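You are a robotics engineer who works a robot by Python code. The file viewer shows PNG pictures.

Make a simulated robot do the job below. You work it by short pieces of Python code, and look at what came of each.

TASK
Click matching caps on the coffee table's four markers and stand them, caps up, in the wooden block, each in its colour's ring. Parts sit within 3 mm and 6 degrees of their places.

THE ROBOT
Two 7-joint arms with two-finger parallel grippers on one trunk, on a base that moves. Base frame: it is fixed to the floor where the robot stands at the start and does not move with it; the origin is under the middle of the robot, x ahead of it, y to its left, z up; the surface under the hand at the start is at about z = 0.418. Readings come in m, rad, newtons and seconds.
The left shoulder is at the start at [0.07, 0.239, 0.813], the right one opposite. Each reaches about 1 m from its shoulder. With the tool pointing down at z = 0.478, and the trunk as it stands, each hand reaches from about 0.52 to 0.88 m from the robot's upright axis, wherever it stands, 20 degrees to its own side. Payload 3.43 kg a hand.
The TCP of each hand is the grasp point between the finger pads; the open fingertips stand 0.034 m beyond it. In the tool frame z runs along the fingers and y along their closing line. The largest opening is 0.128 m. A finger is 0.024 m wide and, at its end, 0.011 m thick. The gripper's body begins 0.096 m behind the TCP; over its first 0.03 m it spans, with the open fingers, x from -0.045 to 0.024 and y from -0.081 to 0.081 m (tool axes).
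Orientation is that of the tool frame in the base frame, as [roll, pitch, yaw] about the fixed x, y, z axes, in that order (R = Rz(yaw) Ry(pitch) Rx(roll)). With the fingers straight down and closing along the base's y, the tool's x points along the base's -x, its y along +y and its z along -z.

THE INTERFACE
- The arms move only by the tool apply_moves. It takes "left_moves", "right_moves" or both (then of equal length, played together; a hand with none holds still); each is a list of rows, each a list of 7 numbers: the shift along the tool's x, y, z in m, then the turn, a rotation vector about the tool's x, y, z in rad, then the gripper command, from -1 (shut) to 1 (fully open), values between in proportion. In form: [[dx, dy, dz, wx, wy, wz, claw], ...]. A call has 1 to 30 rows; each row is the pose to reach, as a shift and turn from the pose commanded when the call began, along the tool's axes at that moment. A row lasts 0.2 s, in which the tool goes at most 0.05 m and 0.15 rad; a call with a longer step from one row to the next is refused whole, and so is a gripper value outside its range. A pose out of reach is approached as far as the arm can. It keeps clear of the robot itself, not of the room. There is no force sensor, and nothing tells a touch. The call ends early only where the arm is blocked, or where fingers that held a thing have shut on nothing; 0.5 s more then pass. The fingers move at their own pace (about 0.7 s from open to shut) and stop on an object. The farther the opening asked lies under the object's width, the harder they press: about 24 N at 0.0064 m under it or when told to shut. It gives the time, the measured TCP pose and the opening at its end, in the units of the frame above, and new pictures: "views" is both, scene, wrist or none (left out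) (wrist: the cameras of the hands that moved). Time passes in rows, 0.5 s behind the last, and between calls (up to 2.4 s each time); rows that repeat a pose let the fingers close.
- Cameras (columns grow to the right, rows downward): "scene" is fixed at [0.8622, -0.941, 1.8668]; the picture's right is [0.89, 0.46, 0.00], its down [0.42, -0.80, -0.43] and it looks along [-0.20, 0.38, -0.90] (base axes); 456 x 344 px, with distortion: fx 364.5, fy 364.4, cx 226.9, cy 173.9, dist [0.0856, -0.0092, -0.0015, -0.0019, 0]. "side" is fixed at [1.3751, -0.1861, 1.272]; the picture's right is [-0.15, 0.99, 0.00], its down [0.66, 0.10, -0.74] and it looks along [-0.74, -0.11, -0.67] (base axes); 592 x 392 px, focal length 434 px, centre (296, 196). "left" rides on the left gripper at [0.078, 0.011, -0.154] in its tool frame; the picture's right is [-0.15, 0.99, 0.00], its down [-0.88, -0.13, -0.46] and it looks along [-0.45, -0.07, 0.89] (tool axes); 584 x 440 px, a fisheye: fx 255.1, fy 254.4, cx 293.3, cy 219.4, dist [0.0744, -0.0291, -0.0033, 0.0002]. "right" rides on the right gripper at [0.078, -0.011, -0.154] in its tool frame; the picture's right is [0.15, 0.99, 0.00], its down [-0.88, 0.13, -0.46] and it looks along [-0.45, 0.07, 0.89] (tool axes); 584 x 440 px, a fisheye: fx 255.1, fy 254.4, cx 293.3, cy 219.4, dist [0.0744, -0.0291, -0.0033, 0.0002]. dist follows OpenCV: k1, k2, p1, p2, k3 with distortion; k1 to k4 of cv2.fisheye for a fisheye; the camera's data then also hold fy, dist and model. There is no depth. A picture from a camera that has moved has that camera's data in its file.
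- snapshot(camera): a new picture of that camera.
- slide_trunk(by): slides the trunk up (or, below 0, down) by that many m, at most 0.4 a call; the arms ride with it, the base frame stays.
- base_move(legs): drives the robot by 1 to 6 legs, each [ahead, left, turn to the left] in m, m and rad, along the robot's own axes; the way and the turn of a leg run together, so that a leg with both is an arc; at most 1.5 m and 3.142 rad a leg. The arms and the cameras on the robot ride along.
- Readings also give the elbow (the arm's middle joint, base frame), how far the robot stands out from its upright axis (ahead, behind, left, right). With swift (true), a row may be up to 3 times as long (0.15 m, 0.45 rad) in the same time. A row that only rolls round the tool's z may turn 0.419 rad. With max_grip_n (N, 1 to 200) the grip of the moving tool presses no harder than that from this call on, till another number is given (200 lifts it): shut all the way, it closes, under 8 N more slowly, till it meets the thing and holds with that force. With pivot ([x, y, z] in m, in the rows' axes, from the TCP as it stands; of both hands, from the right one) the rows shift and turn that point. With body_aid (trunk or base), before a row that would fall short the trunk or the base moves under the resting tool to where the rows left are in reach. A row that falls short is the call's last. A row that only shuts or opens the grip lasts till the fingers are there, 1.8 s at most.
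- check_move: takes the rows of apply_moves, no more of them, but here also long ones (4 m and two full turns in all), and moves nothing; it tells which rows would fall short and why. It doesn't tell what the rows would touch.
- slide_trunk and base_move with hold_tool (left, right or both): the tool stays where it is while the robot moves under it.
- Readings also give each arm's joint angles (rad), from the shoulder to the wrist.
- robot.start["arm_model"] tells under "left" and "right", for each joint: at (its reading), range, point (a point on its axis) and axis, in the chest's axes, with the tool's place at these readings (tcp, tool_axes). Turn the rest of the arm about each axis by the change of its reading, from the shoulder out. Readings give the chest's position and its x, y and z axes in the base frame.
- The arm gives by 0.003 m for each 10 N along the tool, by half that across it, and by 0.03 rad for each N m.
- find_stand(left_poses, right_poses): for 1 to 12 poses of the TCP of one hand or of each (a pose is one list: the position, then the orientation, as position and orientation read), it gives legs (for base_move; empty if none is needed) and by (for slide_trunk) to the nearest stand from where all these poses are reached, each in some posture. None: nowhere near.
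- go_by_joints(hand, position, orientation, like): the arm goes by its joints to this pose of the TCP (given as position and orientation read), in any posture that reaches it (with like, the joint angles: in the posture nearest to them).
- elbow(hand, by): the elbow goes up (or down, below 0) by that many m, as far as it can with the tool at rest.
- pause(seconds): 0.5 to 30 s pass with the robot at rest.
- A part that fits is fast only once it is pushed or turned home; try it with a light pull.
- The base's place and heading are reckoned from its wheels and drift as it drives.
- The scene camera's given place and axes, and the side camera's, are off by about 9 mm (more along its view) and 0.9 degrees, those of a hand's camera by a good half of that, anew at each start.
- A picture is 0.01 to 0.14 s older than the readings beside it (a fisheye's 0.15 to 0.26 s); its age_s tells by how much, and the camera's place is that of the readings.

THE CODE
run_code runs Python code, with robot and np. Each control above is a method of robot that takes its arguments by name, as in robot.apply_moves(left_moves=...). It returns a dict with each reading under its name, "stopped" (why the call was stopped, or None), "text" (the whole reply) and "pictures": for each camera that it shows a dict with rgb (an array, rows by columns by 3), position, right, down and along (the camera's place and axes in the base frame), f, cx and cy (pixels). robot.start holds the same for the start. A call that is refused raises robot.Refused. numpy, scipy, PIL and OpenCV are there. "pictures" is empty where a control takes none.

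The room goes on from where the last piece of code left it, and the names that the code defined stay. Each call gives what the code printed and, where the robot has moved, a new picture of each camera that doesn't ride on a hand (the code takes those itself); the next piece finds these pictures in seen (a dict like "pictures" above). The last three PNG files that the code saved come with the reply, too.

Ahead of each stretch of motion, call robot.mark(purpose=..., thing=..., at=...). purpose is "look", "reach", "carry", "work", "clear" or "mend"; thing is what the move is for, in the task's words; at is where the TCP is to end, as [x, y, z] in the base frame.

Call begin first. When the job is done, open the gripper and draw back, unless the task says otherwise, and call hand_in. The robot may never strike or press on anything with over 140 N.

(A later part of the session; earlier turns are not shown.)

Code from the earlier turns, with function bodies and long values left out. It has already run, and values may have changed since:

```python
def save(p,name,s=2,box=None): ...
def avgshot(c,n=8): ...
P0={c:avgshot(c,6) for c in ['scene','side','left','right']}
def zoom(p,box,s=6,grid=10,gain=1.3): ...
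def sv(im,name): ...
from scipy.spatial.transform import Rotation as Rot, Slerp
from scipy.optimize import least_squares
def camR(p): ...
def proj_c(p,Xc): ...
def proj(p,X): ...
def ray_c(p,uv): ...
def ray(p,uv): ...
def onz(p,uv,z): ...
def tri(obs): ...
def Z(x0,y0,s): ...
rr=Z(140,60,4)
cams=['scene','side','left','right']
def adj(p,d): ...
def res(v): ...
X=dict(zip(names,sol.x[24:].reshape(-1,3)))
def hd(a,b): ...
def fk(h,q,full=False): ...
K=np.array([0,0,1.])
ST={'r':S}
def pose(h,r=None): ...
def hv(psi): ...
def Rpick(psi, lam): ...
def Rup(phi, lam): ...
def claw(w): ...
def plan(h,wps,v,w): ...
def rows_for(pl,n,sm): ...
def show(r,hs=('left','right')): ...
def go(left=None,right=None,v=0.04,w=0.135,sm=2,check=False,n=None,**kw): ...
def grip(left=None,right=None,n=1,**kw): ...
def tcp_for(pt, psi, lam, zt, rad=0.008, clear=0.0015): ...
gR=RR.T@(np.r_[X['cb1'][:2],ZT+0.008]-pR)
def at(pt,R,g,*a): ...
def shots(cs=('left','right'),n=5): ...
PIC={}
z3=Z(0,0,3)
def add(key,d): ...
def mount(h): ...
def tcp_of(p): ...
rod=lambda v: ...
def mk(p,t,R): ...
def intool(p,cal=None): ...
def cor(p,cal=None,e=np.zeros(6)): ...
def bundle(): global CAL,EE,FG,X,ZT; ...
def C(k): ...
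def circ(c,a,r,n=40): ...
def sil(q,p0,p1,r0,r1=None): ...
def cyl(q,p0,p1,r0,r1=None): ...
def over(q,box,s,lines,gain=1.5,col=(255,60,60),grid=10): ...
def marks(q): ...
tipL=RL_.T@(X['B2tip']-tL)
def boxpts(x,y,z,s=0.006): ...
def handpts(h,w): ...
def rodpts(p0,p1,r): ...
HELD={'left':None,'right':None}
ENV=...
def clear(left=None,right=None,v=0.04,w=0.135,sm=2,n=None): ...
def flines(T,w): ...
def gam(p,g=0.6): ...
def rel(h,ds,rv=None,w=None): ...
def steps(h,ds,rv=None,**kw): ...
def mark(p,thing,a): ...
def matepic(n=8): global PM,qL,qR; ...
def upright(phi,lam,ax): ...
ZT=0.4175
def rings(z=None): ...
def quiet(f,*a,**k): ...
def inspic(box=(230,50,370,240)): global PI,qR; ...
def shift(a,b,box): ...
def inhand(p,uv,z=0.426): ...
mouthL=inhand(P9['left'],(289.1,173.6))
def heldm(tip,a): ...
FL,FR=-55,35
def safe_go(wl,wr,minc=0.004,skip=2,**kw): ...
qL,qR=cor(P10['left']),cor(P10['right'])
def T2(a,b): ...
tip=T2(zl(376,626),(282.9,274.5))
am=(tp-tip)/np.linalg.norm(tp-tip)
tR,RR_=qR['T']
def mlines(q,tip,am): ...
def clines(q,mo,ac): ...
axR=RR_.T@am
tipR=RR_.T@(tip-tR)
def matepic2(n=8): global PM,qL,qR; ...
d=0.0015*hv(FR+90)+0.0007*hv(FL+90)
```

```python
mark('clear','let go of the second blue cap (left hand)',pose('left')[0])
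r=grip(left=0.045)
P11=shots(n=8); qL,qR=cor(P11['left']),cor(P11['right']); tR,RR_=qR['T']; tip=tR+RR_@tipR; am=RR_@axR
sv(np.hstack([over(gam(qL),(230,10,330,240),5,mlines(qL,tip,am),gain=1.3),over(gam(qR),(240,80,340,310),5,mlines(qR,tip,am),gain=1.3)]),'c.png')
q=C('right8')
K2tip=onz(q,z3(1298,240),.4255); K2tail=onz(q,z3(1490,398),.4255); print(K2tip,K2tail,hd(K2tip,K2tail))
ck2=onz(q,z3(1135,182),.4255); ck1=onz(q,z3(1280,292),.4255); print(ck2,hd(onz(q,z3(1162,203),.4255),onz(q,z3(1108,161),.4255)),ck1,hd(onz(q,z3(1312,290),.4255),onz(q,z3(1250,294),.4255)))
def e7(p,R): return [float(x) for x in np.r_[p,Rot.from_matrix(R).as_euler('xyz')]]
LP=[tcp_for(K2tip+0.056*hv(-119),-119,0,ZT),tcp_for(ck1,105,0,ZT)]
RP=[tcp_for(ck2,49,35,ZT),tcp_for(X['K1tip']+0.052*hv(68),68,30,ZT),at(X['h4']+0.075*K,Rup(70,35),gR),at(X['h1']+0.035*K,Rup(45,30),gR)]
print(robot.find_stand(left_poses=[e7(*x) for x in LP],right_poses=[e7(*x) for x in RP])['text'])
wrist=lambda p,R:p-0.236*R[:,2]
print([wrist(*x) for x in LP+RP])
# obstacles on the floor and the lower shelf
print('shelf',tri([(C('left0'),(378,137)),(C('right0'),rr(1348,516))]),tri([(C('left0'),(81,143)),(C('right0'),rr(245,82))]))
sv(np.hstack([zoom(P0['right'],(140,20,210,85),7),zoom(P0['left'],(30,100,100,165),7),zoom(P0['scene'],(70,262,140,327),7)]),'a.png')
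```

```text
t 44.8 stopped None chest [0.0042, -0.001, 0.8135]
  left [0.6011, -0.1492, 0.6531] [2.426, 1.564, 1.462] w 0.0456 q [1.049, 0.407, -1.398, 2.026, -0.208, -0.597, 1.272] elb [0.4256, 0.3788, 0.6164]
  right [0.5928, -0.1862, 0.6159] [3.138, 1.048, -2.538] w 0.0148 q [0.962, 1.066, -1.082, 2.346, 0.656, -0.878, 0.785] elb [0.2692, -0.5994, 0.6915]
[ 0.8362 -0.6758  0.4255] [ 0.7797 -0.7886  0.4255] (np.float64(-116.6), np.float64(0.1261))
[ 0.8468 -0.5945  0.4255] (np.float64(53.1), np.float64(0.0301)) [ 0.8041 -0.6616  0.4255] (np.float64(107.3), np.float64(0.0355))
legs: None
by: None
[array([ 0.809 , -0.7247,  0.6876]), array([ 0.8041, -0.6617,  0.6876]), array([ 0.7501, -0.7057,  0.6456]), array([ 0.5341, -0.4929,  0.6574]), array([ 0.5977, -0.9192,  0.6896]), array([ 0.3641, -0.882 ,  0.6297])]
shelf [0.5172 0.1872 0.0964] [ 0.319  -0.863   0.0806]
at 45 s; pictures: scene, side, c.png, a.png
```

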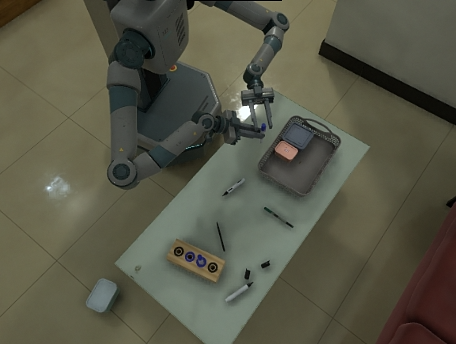

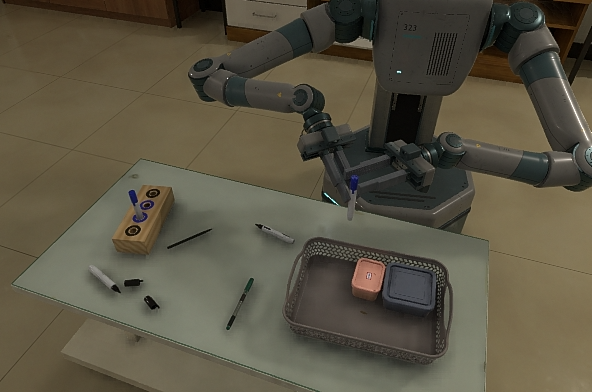

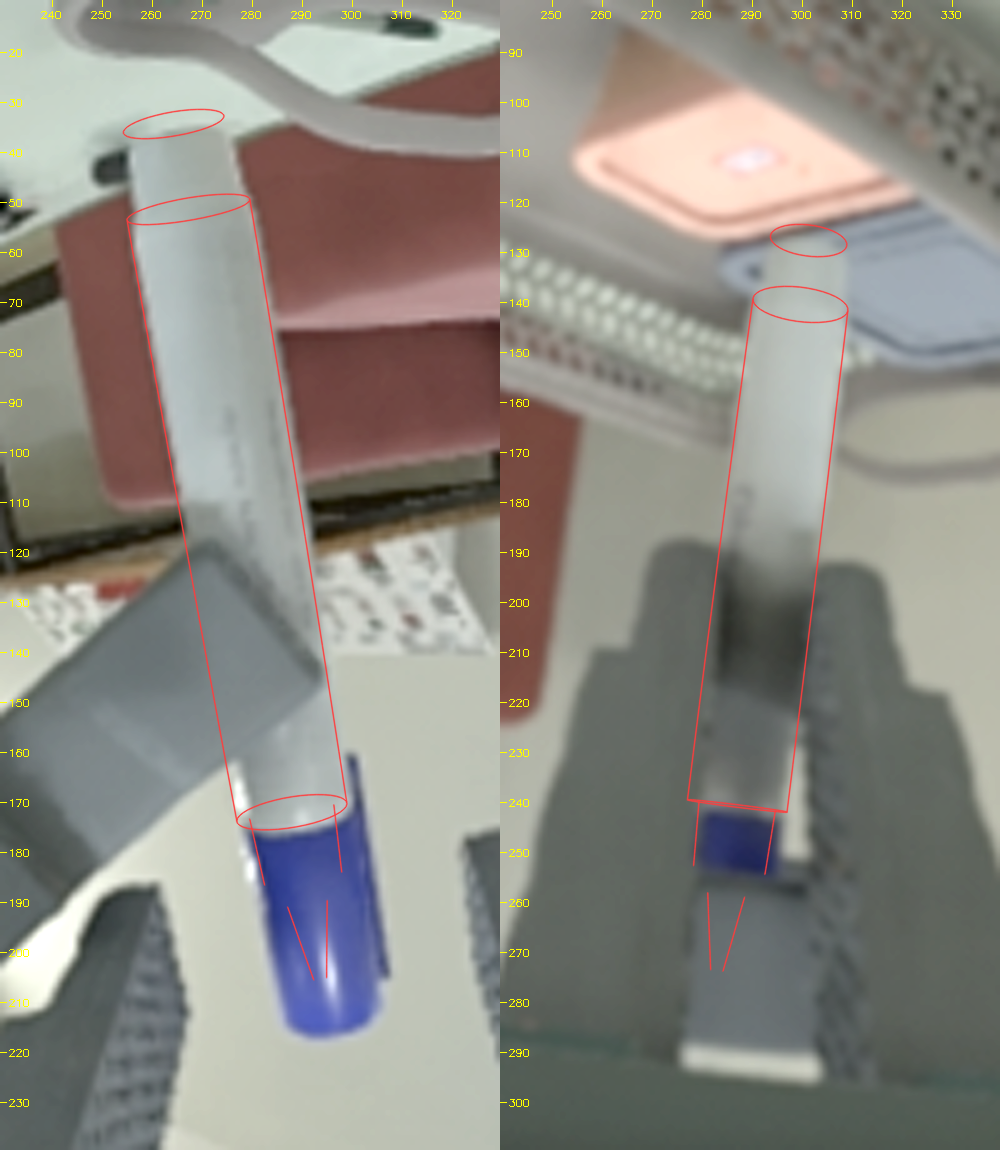

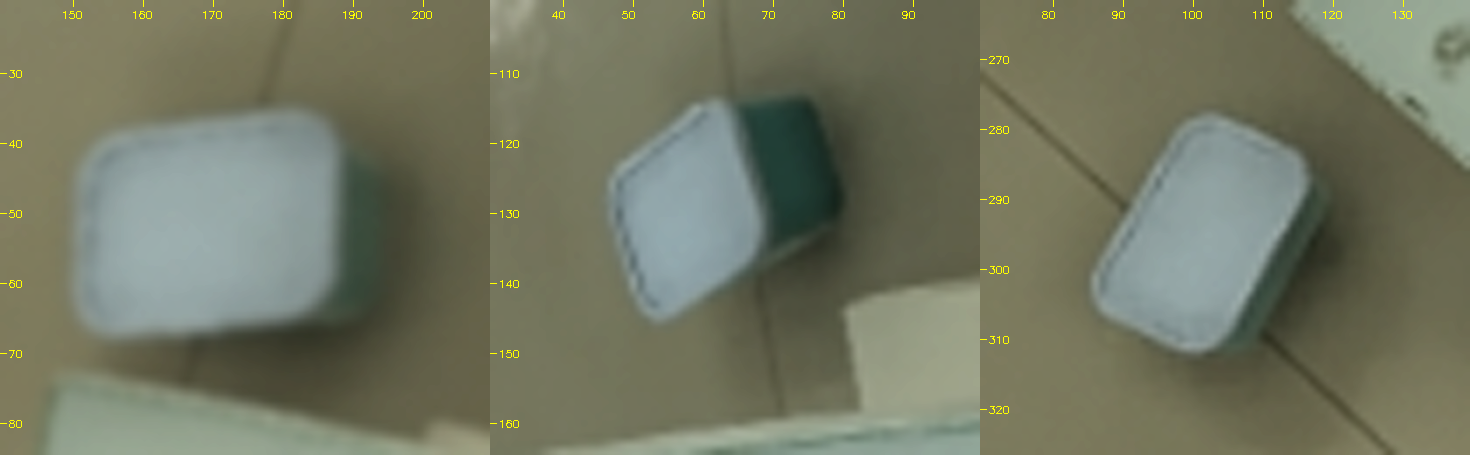

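```python
tail=T2((266,35),(300.3,129.5)); sh=T2((288.9,173.2),(286.6,241.9)); tailR=RR_.T@(tail-tR); axR=RR_.T@(tail-sh); print(np.linalg.norm(axR)); axR/=np.linalg.norm(axR); print(tailR,axR)
print('box corners',[onz(C('right0'),u,0.075)[:2] for u in [(187,35),(189,63),(151,40),(151,67)]],[onz(C('scene0'),u,0.075)[:2] for u in [(101,277),(117,285),(85,304),(101,312)]])
K2tip=X['K2tip']; ck1=X['ck1']; ck2=X['ck2']; print(K2tip,ck1,ck2)
def wr_(x): return wrist(*x)
q=np.zeros(7); 
for j4 in(0.035,0.17,0.4,0.6,0.8):
    q[3]=j4; f=fk('left',q,True); print(j4,np.linalg.norm(f[2][5]-f[2][1]))
nrm=np.array([0.9829,-0.1842]); e0=nrm@X['tc1'][:2]
for lam in(30,40,45):
  WL=wr_(tcp_for(K2tip+0.056*hv(-119),-119,0,ZT)); WR=wr_(tcp_for(ck2,51,lam,ZT)); best=[]
  for by in np.arange(-0.70,-0.4,0.02):
    for gap in (0.335,):
        bx=(e0-gap-nrm[1]*by)/nrm[0]
        for th in np.arange(-30,-5,1.):
            Rb=rod([0,0,np.radians(th)])[:2,:2]; sl=[bx,by]+Rb@[.07,.239]; sr=[bx,by]+Rb@[.07,-.239]
            dl,dr=np.linalg.norm(WL[:2]-sl),np.linalg.norm(WR[:2]-sr); db=np.hypot(bx-.17,by+.905)
            if db>0.345: best.append((max(dl,dr),bx,by,th,dl,dr,db))
  print(lam,np.array(sorted(best)[:3]))
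```

```text
res [0.2937 0.4163] [ 0.154  -0.3644]
  res [-0.0105 -0.0998] [0.0149 0.0891]
0.09718240530928725
[ 0.0567 -0.0005  0.0651] [ 0.8598 -0.0042  0.5107]
box corners [array([ 0.1711, -0.9279]), array([ 0.2646, -0.9104]), array([ 0.1823, -1.0588]), array([ 0.2764, -1.0492])] [array([ 0.1751, -0.9242]), array([ 0.2632, -0.9209]), array([ 0.183 , -1.0529]), array([ 0.2679, -1.0488])]
[ 0.8298 -0.6815  0.4241] [ 0.7995 -0.6675  0.4253] [ 0.8463 -0.6014  0.4274]
0.035 0.7661470658001659
0.17 0.7679377101979523
0.4 0.7630509272077193
0.6 0.7507215464684576
0.8 0.7310080310755933
30 [[  0.7403   0.0377  -0.54   -18.       0.7396   0.7403   0.3882]
 [  0.7407   0.0302  -0.58   -15.       0.7385   0.7407   0.3538]
 [  0.741    0.0339  -0.56   -16.       0.741    0.7381   0.3709]]
40 [[  0.726    0.0302  -0.58   -18.       0.7255   0.726    0.3538]
 [  0.7271   0.0377  -0.54   -21.       0.7266   0.7271   0.3882]
 [  0.728    0.0339  -0.56   -19.       0.728    0.7241   0.3709]]
45 [[  0.7208   0.0339  -0.56   -21.       0.7193   0.7208   0.3709]
 [  0.7212   0.0302  -0.58   -19.       0.7212   0.718    0.3538]
 [  0.7223   0.0377  -0.54   -22.       0.7223   0.7198   0.3882]]
at 45 s; pictures: none, as the robot has not moved
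```

```python
H2=np.r_[X['h2'][:2]+[0.001,0],0.467]; RI=upright(-40,30,axR)
HELD['left']=None; HELD['right']=rodpts(tailR,tailR-0.13*axR,.0085)
tl,Rl=pose('left'); tr_,Rr=pose('right')
wl=[(tl-0.025*hv(FL)+0.025*K,Rl,0.045,0.015),(np.array([0.70,0.08,0.67]),Rpick(-99.5,0),0.045)]
wr=[(tr_+0.02*hv(FL),Rr,None,0.012),at(H2+0.05*K+[-0.01,0.04,0],RI,tailR),at(H2+0.009*K,RI,tailR,None,0.025)]
mark('carry','second capped blue marker to its blue ring',wr[-1][0])
r=safe_go(wl,wr)
def settle(): ST['r']=robot.pause(seconds=0.5)
settle(); show(ST['r'],['right'])
P12=shots(('right','side','scene'),n=8); qR,qs,qc=[cor(P12[c]) for c in('right','side','scene')]
t,R=qR['T']; tl_=t+R@tailR; ax=R@axR; print(tl_,ax)
def rings(z=None): return [circ(np.r_[X[h][:2],z or X[h][2]],K,r) for h in('h1','h2','h3','h4') for r in(0.0194,)]
sv(over(qR,(180,30,440,270),5,[circ(tl_,ax,.0066)]+rings(),gain=1.3),'a.png')
sv(np.hstack([over(qs,(110,150,170,235),11,[circ(tl_,ax,.0066)]+rings()),over(qc,(165,210,225,295),11,[circ(tl_,ax,.0066)]+rings())]),'b.png')
```

```text
24 rows: every row is in reach
right-table [117, 117, 117, 116, 115, 114, 113, 112, 111, 110, 109, 108, 107, 106, 105, 104, 103, 102, 100, 95, 84, 72, 62, 59]
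right-basket [47, 45, 44, 43, 42, 41, 40, 48, 69, 96, 124, 153, 182, 211, 232, 242, 254, 269, 284, 296, 302, 306, 309, 310]
right-block [367, 362, 355, 346, 336, 324, 307, 288, 270, 254, 238, 220, 191, 162, 134, 107, 82, 62, 51, 45, 34, 22, 12, 9]
right-m3 [396, 390, 381, 369, 355, 337, 319, 302, 287, 274, 262, 242, 213, 185, 157, 130, 105, 84, 63, 50, 40, 29, 22, 20]
hands [5, 15, 24, 45, 74, 108, 146, 172, 195, 220, 247, 275, 305, 330, 349, 370, 392, 412, 436, 464, 491, 521, 545, 553]
left err mm [-0.2 -0.7  0. ] deg [-0.2786 -0.2786  0.1498]
right err mm [1.3314 1.7318 2.3858] deg [-0.1604 -0.0267  0.0293]
t 50.4 stopped None chest [0.003, -0.0023, 0.8095]
  left [0.6998, 0.0793, 0.67] [-3.136, -0.004, -1.734] w 0.0456 q [1.515, 0.278, -1.173, 1.292, 1.403, -1.909, 2.379] elb [0.4911, 0.3258, 0.7991]
  right [0.559, -0.6957, 0.5604] [3.137, 1.037, 2.44] w 0.0148 q [0.637, 1.574, -1.002, 1.983, 0.281, -1.031, 1.667] elb [0.1009, -0.6674, 0.7981]
t 50.9 stopped None chest [0.0031, -0.0023, 0.8095]
  right [0.559, -0.6957, 0.5601] [3.137, 1.037, 2.44] w 0.0148 q [0.635, 1.574, -1.002, 1.983, 0.279, -1.031, 1.669] elb [0.1009, -0.6674, 0.7981]
[ 0.5796 -0.7131  0.4793] [ 0.0005 -0.0031 -1.    ]
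at 51 s; pictures: scene, side, a.png, b.png
```

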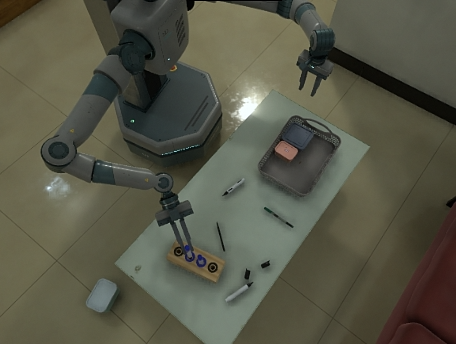

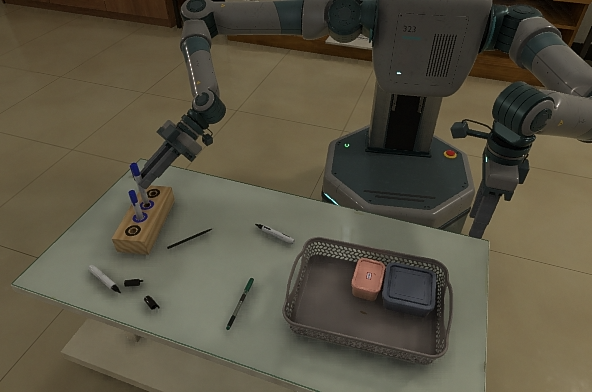

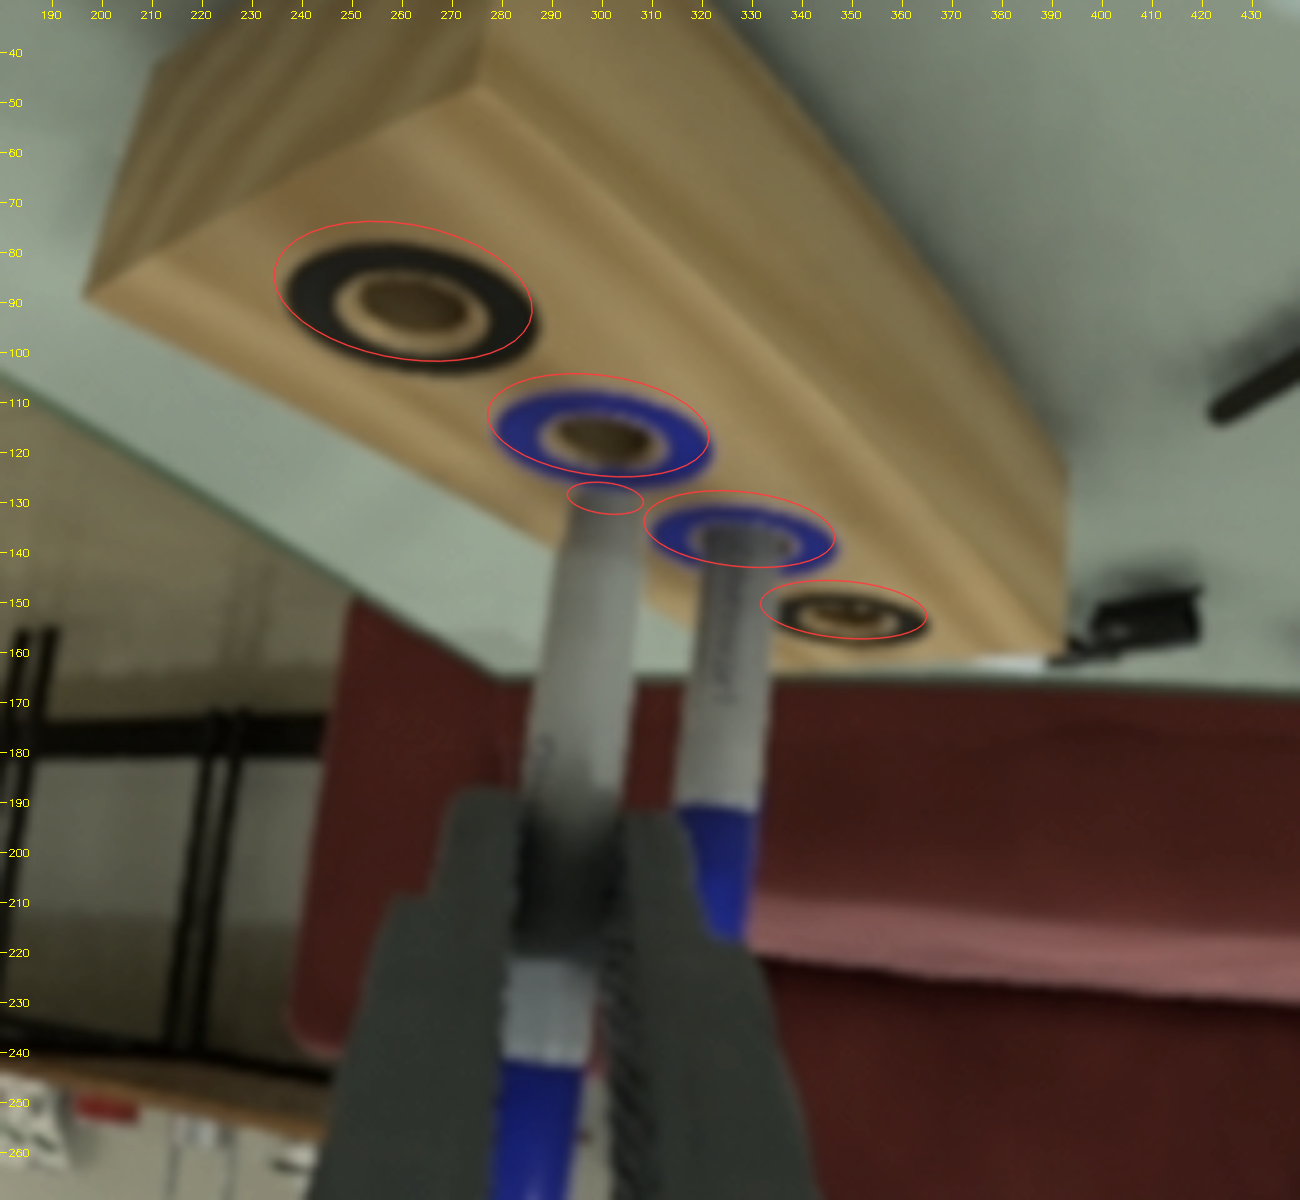

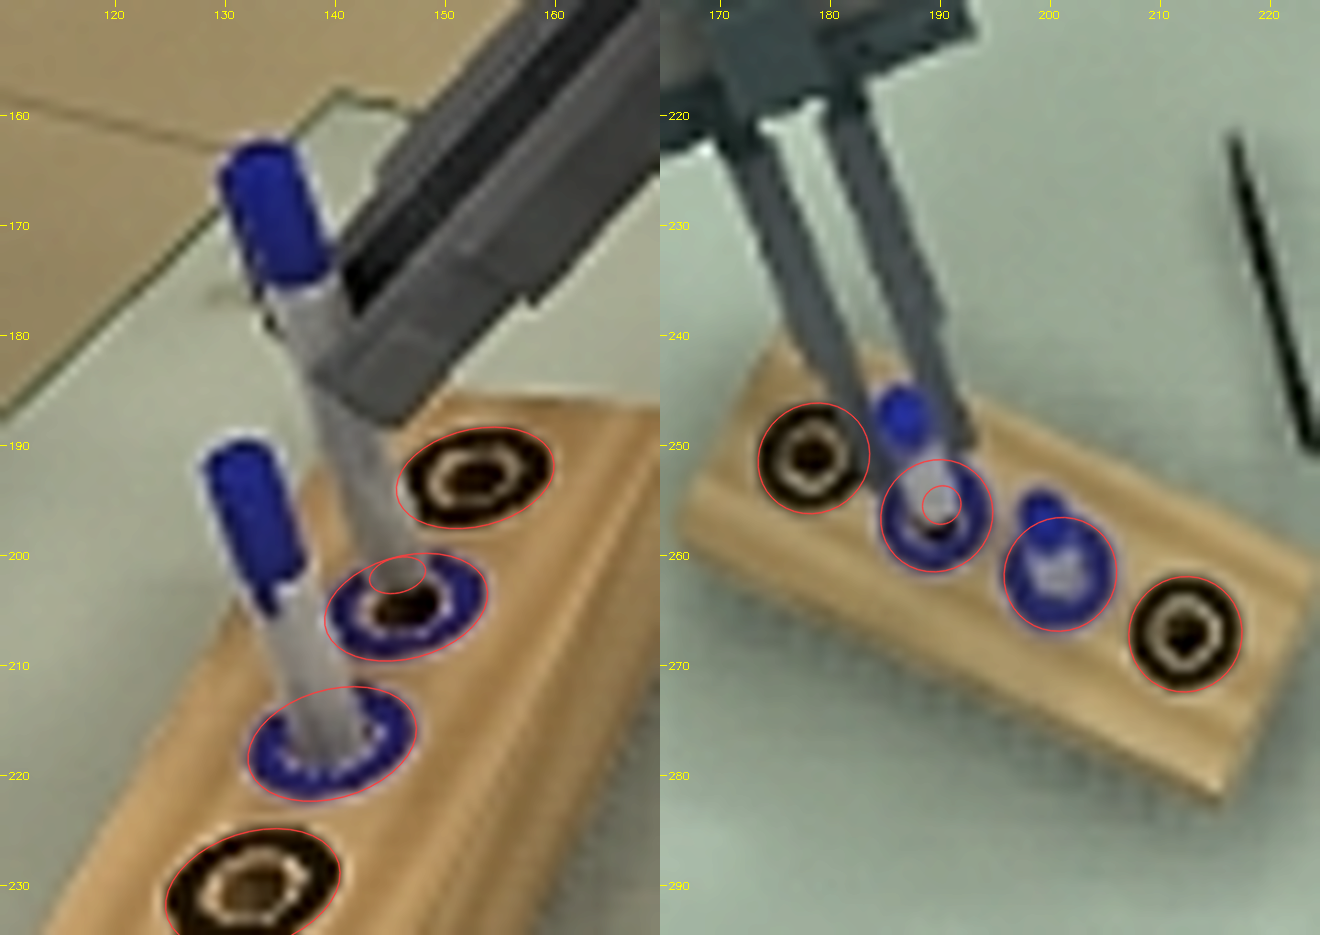

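```python
from scipy.ndimage import map_coordinates
def samp(im,uv): return np.stack([map_coordinates(im[:,:,c],[uv[...,1],uv[...,0]],order=1,mode='nearest') for c in range(3)],-1)
def fitblock(q,c0,yaw0,sp=0.048,zsig=1.,iters=(7,3,2)):
    im=q['rgbf']; th=np.linspace(0,2*np.pi,48,endpoint=False)
    def model(v):
        u=np.array([np.cos(v[3]),np.sin(v[3]),0]); return np.array([v[:3]+(i-1.5)*sp*u+v[4]*np.stack([np.cos(th),np.sin(th),0*th],1) for i in range(4)])
    v=np.r_[c0,yaw0,0.0193,0]; v0=v.copy()
    for rng in iters:
        uv=proj(q,model(v).reshape(-1,3)).reshape(4,-1,2); tg=np.roll(uv,-1,1)-np.roll(uv,1,1); nm=np.stack([tg[...,1],-tg[...,0]],-1); nm/=np.linalg.norm(nm,axis=-1,keepdims=True)
        nm*=np.sign(((uv-uv.mean(1,keepdims=True))*nm).sum(-1))[...,None]; uv=uv.reshape(-1,2); nm=nm.reshape(-1,2)
        s=np.arange(-rng,rng+.01,0.1); pts=uv[:,None]+s[None,:,None]*nm[:,None]
        g=samp(im,pts+0.9*nm[:,None])[...,0]-samp(im,pts-0.9*nm[:,None])[...,0]; k=g.argmax(1); e=pts[np.arange(len(k)),k]
        o=samp(im,e+2*nm); i_=samp(im,e-1.6*nm)
        ok=(k>0)&(k<len(s)-1)&(o[:,0]>1.3*o[:,2])&(i_[:,0]<0.5*o[:,0])&(e[:,1]>3)&(e[:,1]<436)
        f=lambda w:np.r_[(((proj(q,model(w).reshape(-1,3))-e)*nm).sum(1)+w[5])[ok]/0.3,(w[2]-v0[2])/zsig,w[5]/0.1]
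        so=least_squares(f,v,loss='soft_l1',x_scale=[1e-3]*5+[1]); v=so.x
    u=np.array([np.cos(v[3]),np.sin(v[3]),0]); H=np.array([v[:3]+(i-1.5)*sp*u for i in range(4)])
    print('fit n',ok.reshape(4,-1).sum(1),'rms',0.3*np.sqrt(np.mean(so.fun**2)).round(2),'yaw',np.degrees(v[3]).round(2),'r',v[4:],'sd',np.sqrt(np.diag(np.linalg.inv(so.jac.T@so.jac)))[:3]); print(H)
    return H
Hc=np.mean([X[h] for h in('h1','h2','h3','h4')],0)
H=fitblock(qR,Hc,0.04); print('hole-tail',(H[1]-tl_)*1000)
for k in('right1','right2','right7'): fitblock(cor(PIC[k]),Hc,0.04)
fitblock(cor(PI['right']),Hc,0.04)
sv(over(qR,(220,60,380,180),7,[circ(tl_,ax,.0066)]+[circ(h,K,.0193) for h in H],gain=1.3),'a.png')
```

```text
fit n [48 43 33 31] rms 0.162 yaw 2.29 r [ 0.0192 -0.2201] sd [0.0002 0.0002 0.0001]
[[ 0.5312 -0.7166  0.4685]
 [ 0.5792 -0.7147  0.4685]
 [ 0.6272 -0.7127  0.4685]
 [ 0.6751 -0.7108  0.4685]]
hole-tail [ -0.3394  -1.5137 -10.7258]
fit n [48 48 48  4] rms 0.147 yaw 2.33 r [ 0.0188 -0.0552] sd [0.0002 0.0004 0.0003]
[[ 0.5284 -0.7159  0.4687]
 [ 0.5763 -0.714   0.4687]
 [ 0.6243 -0.712   0.4687]
 [ 0.6722 -0.71    0.4687]]
fit n [48 48 10  0] rms 0.15 yaw 2.29 r [ 0.0189 -0.0572] sd [0.0002 0.0005 0.0003]
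[[ 0.5301 -0.7159  0.4667]
 [ 0.578  -0.714   0.4667]
 [ 0.626  -0.7121  0.4667]
 [ 0.674  -0.7101  0.4667]]
fit n [36 48 41 48] rms 0.198 yaw 2.49 r [ 0.0194 -0.429 ] sd [0.0001 0.0001 0.0001]
[[ 0.5299 -0.7181  0.467 ]
 [ 0.5778 -0.716   0.467 ]
 [ 0.6258 -0.714   0.467 ]
 [ 0.6737 -0.7119  0.467 ]]
fit n [48 48 40 44] rms 0.186 yaw 2.03 r [ 0.0191 -0.0993] sd [0.0001 0.0001 0.0001]
[[ 0.5303 -0.7161  0.4684]
 [ 0.5783 -0.7144  0.4684]
 [ 0.6263 -0.7127  0.4684]
 [ 0.6742 -0.711   0.4684]]
at 51 s; pictures: a.png
```

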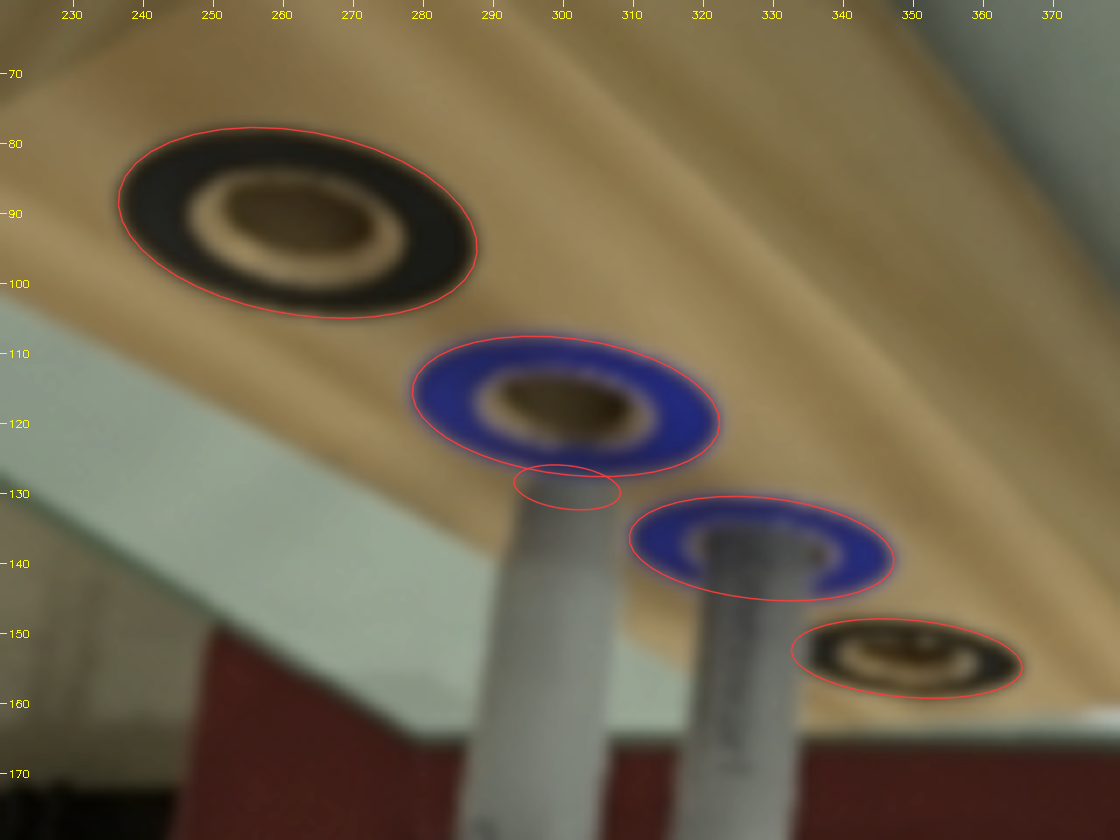

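```python
d=np.array([-0.0005,-0.0015,0])
mark('carry','second blue marker into its blue ring',pose('right')[0]+d-0.051*K)
r=steps('right',[d-z*K for z in(0.003,0.009,0.015,0.022,0.031,0.040,0.047,0.0515)])
inspic((230,80,370,270)); H=fitblock(qR,H.mean(0),0.04); t,R=qR['T']; print('hole-tail',(H[1]-t-R@tailR)*1000)
print('block shift px',shift(P0['side'],PI['side'],(108,226,152,256)),shift(P0['scene'],PI['scene'],(207,255,228,286)))
```

```text
left moved [0.  0.1 0.2] rot [0. 0. 0.] w 0.0456
right moved [ -1.6  -4.5 -51.5] rot [ 0.0223 -0.0188  0.0493] w 0.0148
t 52.8 None
tail [ 0.5787 -0.7165  0.4278] [ 0.    -0.002 -1.   ]
fit n [45 22 15  6] rms 0.183 yaw 2.31 r [ 0.0191 -0.076 ] sd [0.0005 0.0004 0.0002]
[[ 0.5312 -0.7179  0.4674]
 [ 0.5792 -0.716   0.4674]
 [ 0.6272 -0.714   0.4674]
 [ 0.6751 -0.7121  0.4674]]
hole-tail [ 0.4941  0.5363 39.5766]
block shift px [-0.402   0.1489] [0.0768 0.2655]
at 53 s; pictures: scene, side, a.png
```

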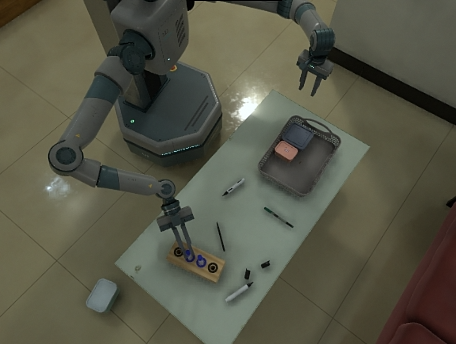

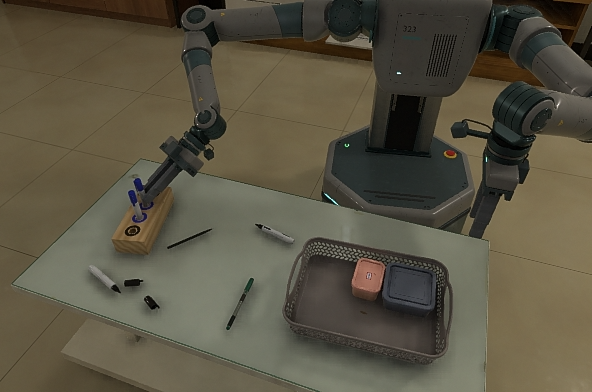

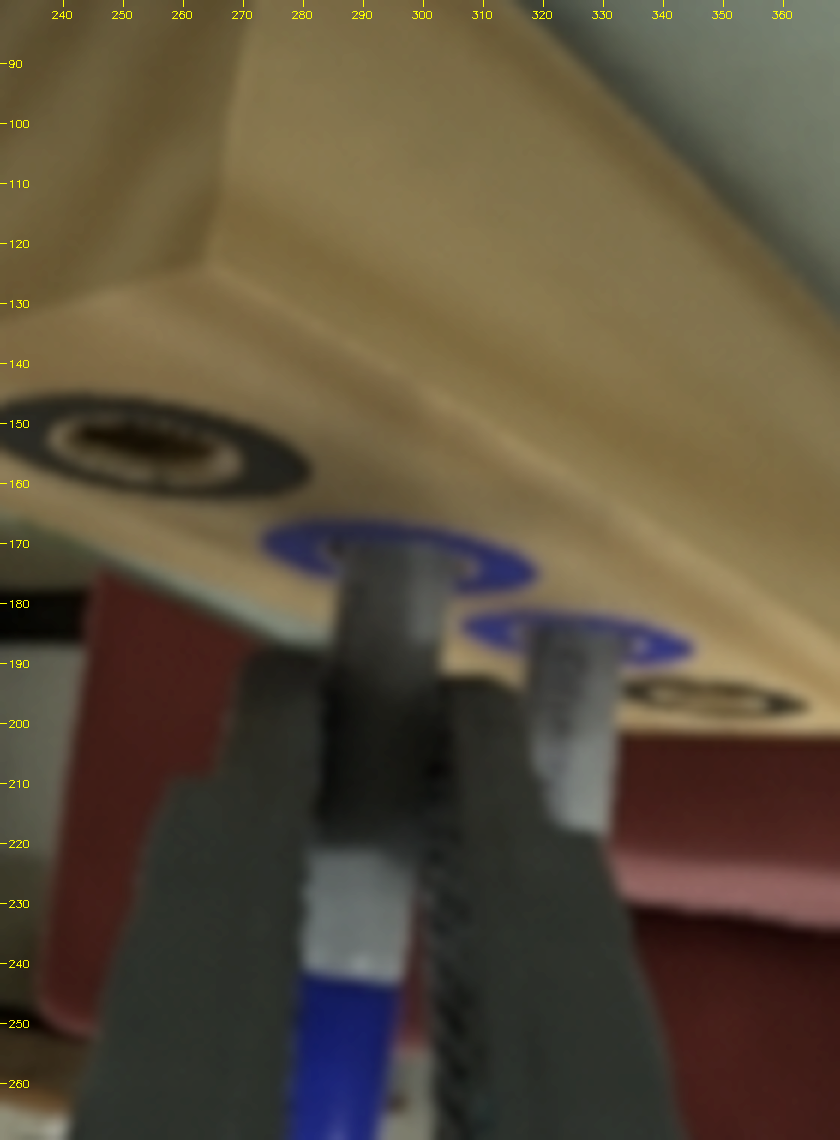

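```python
HB=H.copy(); HB[:,2]=0.468
ENV['m2']=rodpts(HB[1],HB[1]+0.092*K,.009); ENV['m3']=rodpts(HB[2],HB[2]+0.092*K,.009)
t,R=pose('right'); end=np.array([0.68,-0.17,0.66])
mark('clear','let go of the second blue marker',t)
r=grip(right=0.038); HELD['right']=None
wr=[(t-0.045*R[:,2]+0.015*K,R,0.045,0.025),(t-0.06*R[:,2]+0.07*K+[0,0.07,0],Rpick(135,-45)),(end,Rpick(70.5,40))]
mark('reach','black cap',end)
r=safe_go(None,wr)
P13=shots(('side','scene','left','right'),n=3)
sv(np.hstack([zoom(P13['side'],(105,165,180,260),10),zoom(P13['scene'],(160,205,235,300),10)]),'b.png')
print(ST['r']['text'])
```

```text
t 53.5 stopped None chest [0.0031, -0.0023, 0.8095]
  left [0.6999, 0.0791, 0.6697] [-3.136, -0.004, -1.734] w 0.0456 q [1.513, 0.278, -1.173, 1.292, 1.403, -1.909, 2.379] elb [0.4911, 0.3258, 0.7991]
  right [0.5572, -0.7007, 0.5083] [3.136, 1.034, 2.439] w 0.0376 q [0.572, 1.522, -1.044, 1.92, 0.166, -0.993, 1.763] elb [0.1115, -0.6675, 0.7767]
20 rows: every row is in reach
right-block [18, 31, 50, 71, 94, 116, 137, 161, 185, 214, 246, 280, 316, 352, 390, 409, 426, 440, 445, 447]
right-m3 [24, 37, 55, 76, 104, 127, 146, 169, 197, 228, 261, 296, 333, 354, 375, 395, 409, 419, 422, 422]
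right-m2 [9, 12, 26, 43, 70, 97, 123, 153, 185, 220, 256, 293, 331, 353, 375, 398, 416, 427, 429, 429]
right err mm [ 1.6  2.5 -1.7] deg [-0.2465  0.0126  0.1445]
t 57.9 stopped None chest [0.0034, 0.0005, 0.8096]
  right [0.6816, -0.1675, 0.6583] [3.14, -0.694, 1.234] w 0.0437 q [1.086, 0.648, -0.675, 1.686, 1.491, -1.522, 2.737] elb [0.395, -0.4813, 0.667]
time: 57.9
left_position: [0.6999, 0.0792, 0.6697]
left_orientation: [-3.136, -0.004, -1.736]
left_grip_width: 0.0456
left_joint angles: [1.515, 0.278, -1.173, 1.295, 1.403, -1.911, 2.382]
left_elbow: [0.4911, 0.3258, 0.7991]
right_position: [0.6816, -0.1675, 0.6583]
right_orientation: [3.14, -0.694, 1.234]
right_grip_width: 0.0437
right_joint angles: [1.086, 0.648, -0.675, 1.686, 1.491, -1.522, 2.737]
right_elbow: [0.395, -0.4813, 0.667]
right joints allow a turn about the tool's z of: [0.175, -5.585]
trunk travel left (down, up): [-0.289, 0.651]
robot x, y, heading: [0.0012, -0.0007, -0.0]
stands out: [0.768, 0.299, 0.412, 0.571]
chest position: [0.0034, 0.0005, 0.8096]
chest axes: [[1.0, 0.0, -0.0049], [0.0001, 1.0, 0.0008], [0.0049, -0.0008, 1.0]]
at 58 s; pictures: scene, side, b.png
```

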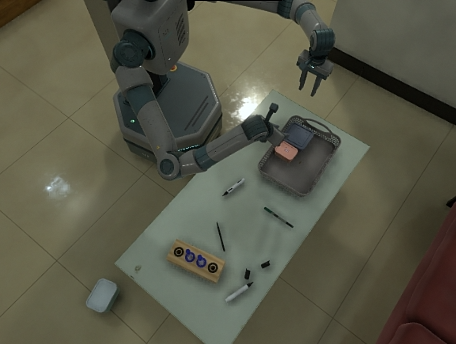

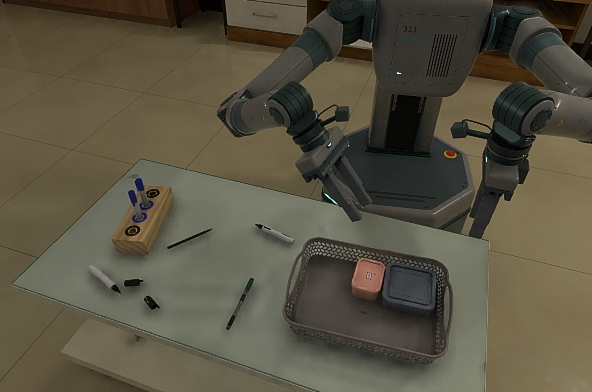

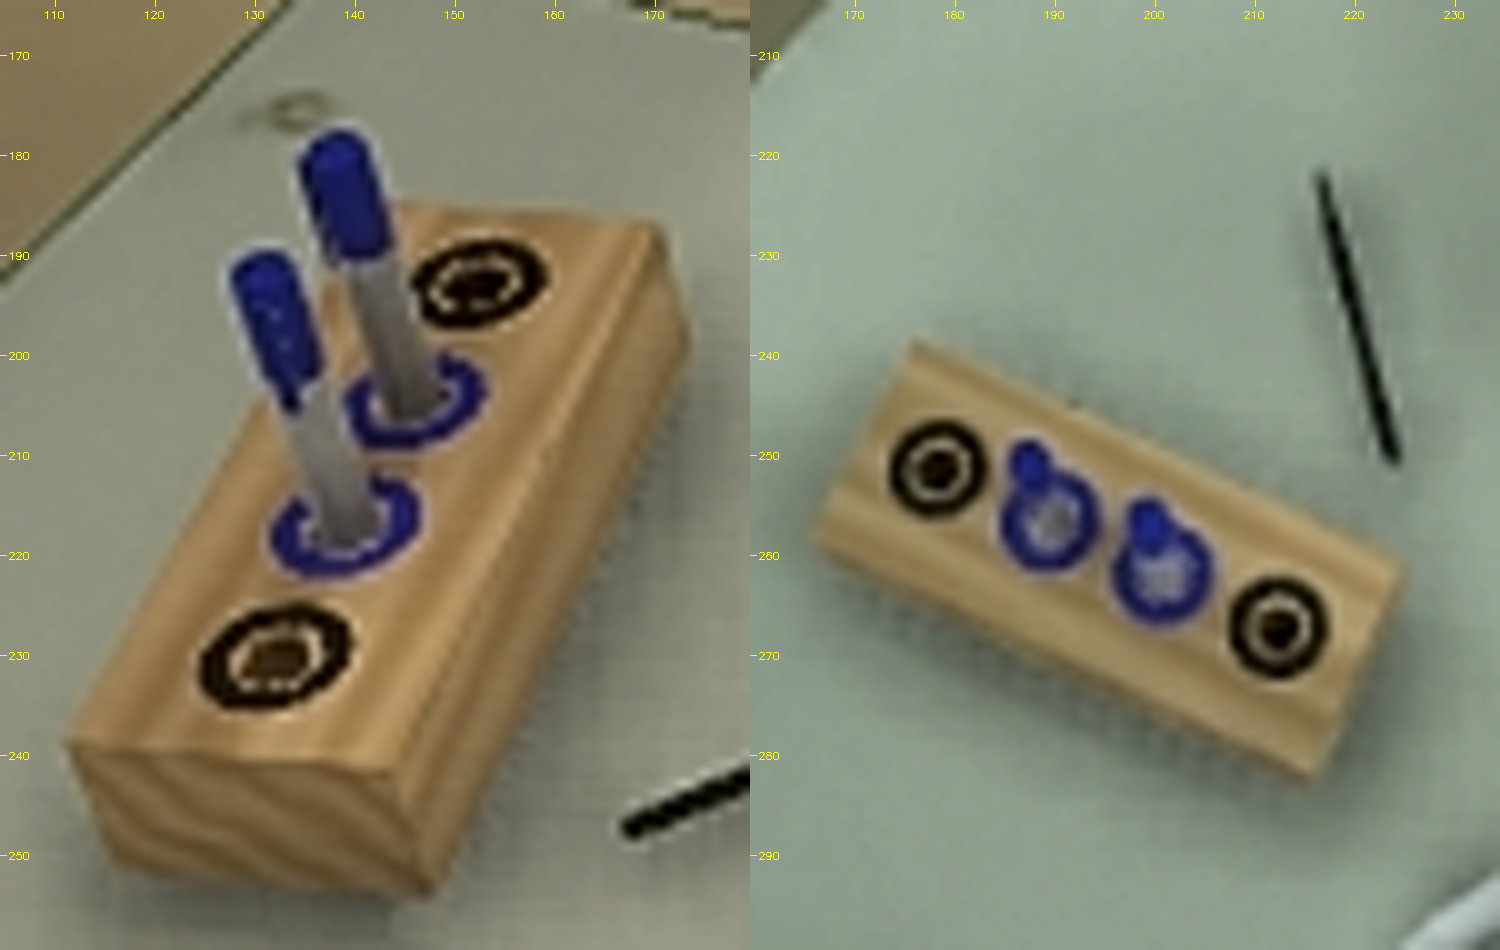

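```python
bB=np.array([0.027,-0.558,0]); thB=np.radians(-19.5); RB=rod([0,0,thB])
def toB(ws): return [(RB.T@(x[0]-bB),RB.T@x[1]) for x in ws]
ZT=0.418
gK2=tcp_for(K2tip+0.056*hv(-119),-119,0,ZT,clear=.001); gk2=tcp_for(ck2,51,40,ZT,clear=.001); gk1=tcp_for(ck1,106,0,ZT,clear=.001); gK1=tcp_for(X['K1tip']+0.052*hv(68),68,30,ZT,clear=.001)
up=lambda g,z=0.07:(g[0]+z*K,g[1])
J=np.array([0.66,-0.57,0.67]); m40=np.array([0.008,0,0.041])
kw=dict(check=True,w=0.4,v=0.12,sm=1)
go(toB([up(gK2),gK2,up(gK2,0.2),at(J,Rup(-55,0),tipL),up(gk1),gk1,up(gk1,.15),at(J+0.03*K,Rup(-55,0),mouthL)]),toB([(RB@np.array([0.6,-0.35,0.7])+bB,RB@Rpick(90,30))]),**kw)
parkL=toB([(RB@np.array([0.6,0.5,0.7])+bB,RB@Rpick(-120,0))]*1)
go(parkL*1+[(parkL[0][0]+0.1*K*(i%2),parkL[0][1]) for i in range(12)],toB([up(gk2),gk2,up(gk2,0.15),at(J,Rup(35,40),m40),at(HB[3]+0.11*K,Rup(65,40),m40),at(HB[3]+0.057*K,Rup(65,40),m40),at(HB[3]+0.14*K,Rup(65,40),m40),up(gK1),gK1,up(gK1,.15),at(J+0.03*K,Rup(35,30),tipR)]),**kw)
```

```text
21 rows: every row is in reach
Traceback (most recent call last):
  File "code47", line 11, in <module>
    go(parkL*1+[(parkL[0][0]+0.1*K*(i%2),parkL[0][1]) for i in range(12)],toB([up(gk2),gk2,up(gk2,0.15),at(J,Rup(35,40),m40),at(HB[3]+0.11*K,Rup(65,40),m40),at(HB[3]+0.057*K,Rup(65,40),m40),at(HB[3]+0.14*K,Rup(65,40),m40),up(gK1),gK1,up(gK1,.15),at(J+0.03*K,Rup(35,30),tipR)]),**kw)
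    ~~^^^^^^^^^^^^^^^^^^^^^^^^^^^^^^^^^^^^^^^^^^^^^^^^^^^^^^^^^^^^^^^^^^^^^^^^^^^^^^^^^^^^^^^^^^^^^^^^^^^^^^^^^^^^^^^^^^^^^^^^^^^^^^^^^^^^^^^^^^^^^^^^^^^^^^^^^^^^^^^^^^^^^^^^^^^^^^^^^^^^^^^^^^^^^^^^^^^^^^^^^^^^^^^^^^^^^^^^^^^^^^^^^^^^^^^^^^^^^^^^^^^^^^^^^^^^^^^^^^^^^^^^^^^^^^^^^^^^
  File "code6", line 49, in go
    print(n,'rows:',robot.check_move(**args)['text']); return
                    ~~~~~~~~~~~~~~~~^^^^^^^^
Refused: the rows must be a list of 1 to 30 entries
at 58 s; pictures: scene, side
```

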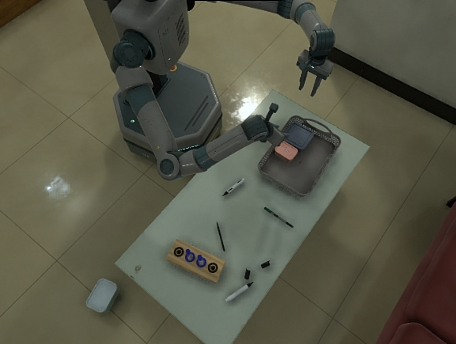

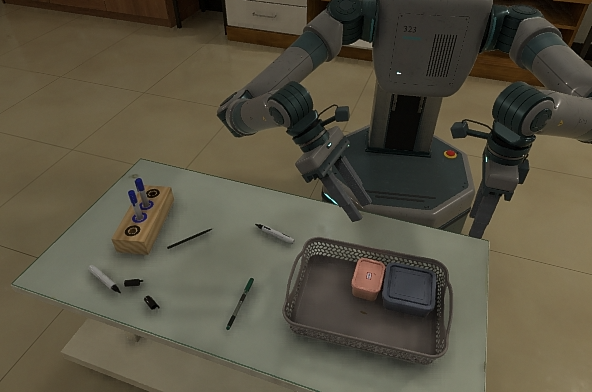

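```python
def chk(left=None,right=None):
    a={}; n=max(len(x) for x in(left,right) if x)
    for h,ws in(('left',left),('right',right)):
        if ws:
            t,R=pose(h); ws=list(ws)+[ws[-1]]*(n-len(ws))
            a[h+'_moves']=[[float(v) for v in np.r_[R.T@(x[0]-t),Rot.from_matrix(R.T@x[1]).as_rotvec(),claw(0.04)]] for x in ws]
    try: print(robot.check_move(**a)['text'])
    except robot.Refused as e: print('refused',e)
mateL=toB([at(J,Rup(-55,0),tipL)])
chk(mateL,[pose('right')]+toB([up(gk2),gk2,up(gk2,0.15),at(J+0.01*K,Rup(35,40),m40),at(HB[3]+0.11*K,Rup(65,40),m40),at(HB[3]+0.057*K,Rup(65,40),m40)]))
chk([(np.array([.6,.5,.7]),Rpick(-120,0))],[pose('right')]+toB([at(HB[3]+0.14*K,Rup(65,40),m40),up(gK1),gK1,up(gK1,.15),at(J+0.03*K,Rup(35,30),tipR),at(HB[0]+0.14*K,Rup(20,30),tipR),at(HB[0]+0.084*K,Rup(20,30),tipR)]))
chk(toB([up(gK2),gK2,up(gk1),gk1]))
```

```text
right hand would fall short: row 6, 7 (row 6: joint 5, 7 at its end (1 is at the shoulder); short by 0.074 m and 2.426 rad; another posture of the arm reaches the last pose; with body_aid the robot looks for a place from which the rows are in reach)
right hand would fall short: row 2, 3, 4, 5, 6, 7, 8 (row 2: joint 5, 7 at its end (1 is at the shoulder); short by 0.147 m and 2.042 rad; another posture of the arm reaches the last pose; with body_aid the robot looks for a place from which the rows are in reach)
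every row is in reach
at 58 s; pictures: scene, side
```

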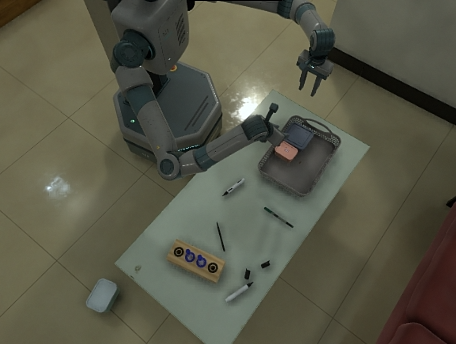

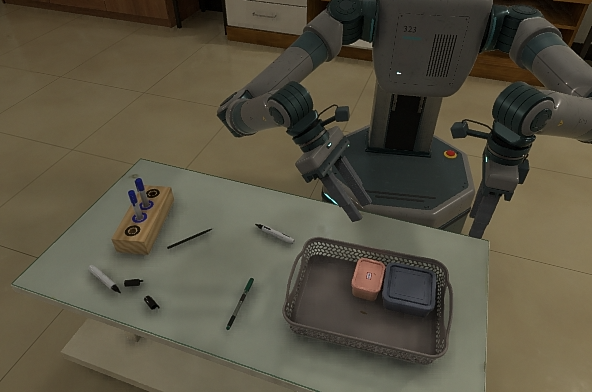

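```python
def unwrap(rows):
    prev=np.zeros(3)
    for r_ in rows:
        v=np.array(r_[3:6]); a=np.linalg.norm(v)
        if a>1e-6:
            v2=v/a*(a-2*np.pi)
            if np.linalg.norm(v2-prev)<np.linalg.norm(v-prev): v=v2
        r_[3:6]=[float(x) for x in v]; prev=v
    return rows
def chk(left=None,right=None):
    a={}; n=max(len(x) for x in(left,right) if x)
    for h,ws in(('left',left),('right',right)):
        if ws:
            t,R=pose(h); ws=list(ws)+[ws[-1]]*(n-len(ws))
            a[h+'_moves']=unwrap([[float(v) for v in np.r_[R.T@(x[0]-t),Rot.from_matrix(R.T@x[1]).as_rotvec(),claw(0.04)]] for x in ws])
    try: print(robot.check_move(**a)['text'])
    except robot.Refused as e: print('refused',e)
chk(mateL,[pose('right')]+toB([up(gk2),gk2,up(gk2,0.15),at(J+0.01*K,Rup(35,40),m40),at(HB[3]+0.11*K,Rup(65,40),m40),at(HB[3]+0.057*K,Rup(65,40),m40)]))
chk([(np.array([.6,.5,.7]),Rpick(-120,0))],[pose('right')]+toB([at(HB[3]+0.14*K,Rup(0,40),m40),at(HB[3]+0.14*K,Rup(65,40),m40),at(HB[3]+0.14*K,Rup(0,40),m40),up(gK1),gK1,up(gK1,.15),at(J+0.03*K,Rup(35,30),tipR),at(HB[0]+0.14*K,Rup(20,30),tipR),at(HB[0]+0.084*K,Rup(20,30),tipR)]))
```

```text
every row is in reach
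right hand would fall short: row 5, 6, 7, 8 (row 5: the arm would meet the robot's body; short by 0.011 m and 0.07 rad; another posture of the arm reaches the last pose; with body_aid the robot looks for a place from which the rows are in reach)
at 58 s; pictures: scene, side
```

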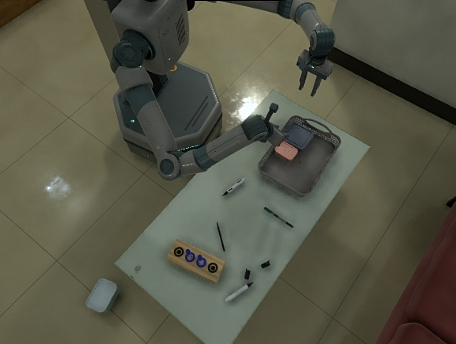

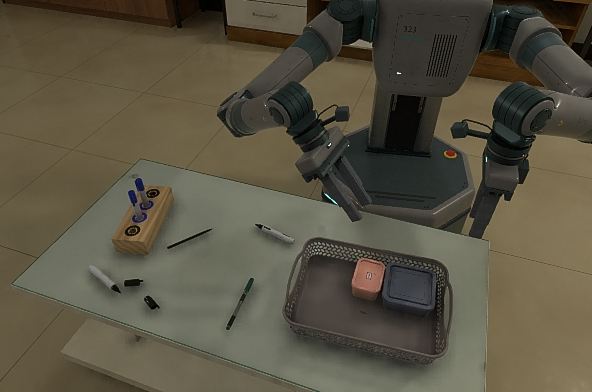

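```python
leg=RB.T@bB; print(leg)
mark('reach','far black marker and black cap (drive along the table)',RB@pose('left')[0]+bB)
r=robot.base_move(legs=[[0,0,float(thB)],[float(leg[0]),float(leg[1]),0]]); ST['r']=r; print(r['text'])
P14=shots(cams,n=6); qL,qR=cor(P14['left']),cor(P14['right'])
pts=[X[n][None] for n in('K2tip','K2tail','ck1','ck2','K1tip','ptip','pend','gend','stain','tc1')]+[circ(h,K,.0193) for h in HB]
sv(over(qL,(0,0,584,320),3,pts,gain=1.4,grid=20),'a.png'); sv(over(qR,(0,0,584,320),3,pts,gain=1.4,grid=20),'b.png')
```

```text
[ 0.2117 -0.517   0.    ]
time: 62.0
left_position: [0.7054, -0.7164, 0.6687]
left_orientation: [-3.138, -0.003, -2.082]
left_grip_width: 0.0456
left_joint angles: [1.515, 0.279, -1.173, 1.297, 1.403, -1.911, 2.382]
left_elbow: [0.5947, -0.4128, 0.7954]
right_position: [0.6043, -0.9429, 0.6582]
right_orientation: [-3.141, -0.695, 0.884]
right_grip_width: 0.0437
right_joint angles: [1.087, 0.648, -0.675, 1.684, 1.491, -1.524, 2.737]
right_elbow: [0.2268, -1.1388, 0.6686]
trunk travel left (down, up): [-0.289, 0.651]
robot x, y, heading: [0.0158, -0.5506, -0.347]
stands out: [0.768, 0.299, 0.412, 0.571]
chest position: [0.0226, -0.5573, 0.8081]
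chest axes: [[0.9403, -0.3402, -0.0057], [0.3402, 0.9404, 0.0026], [0.0045, -0.0043, 1.0]]
at 62 s; pictures: scene, side, a.png, b.png
```

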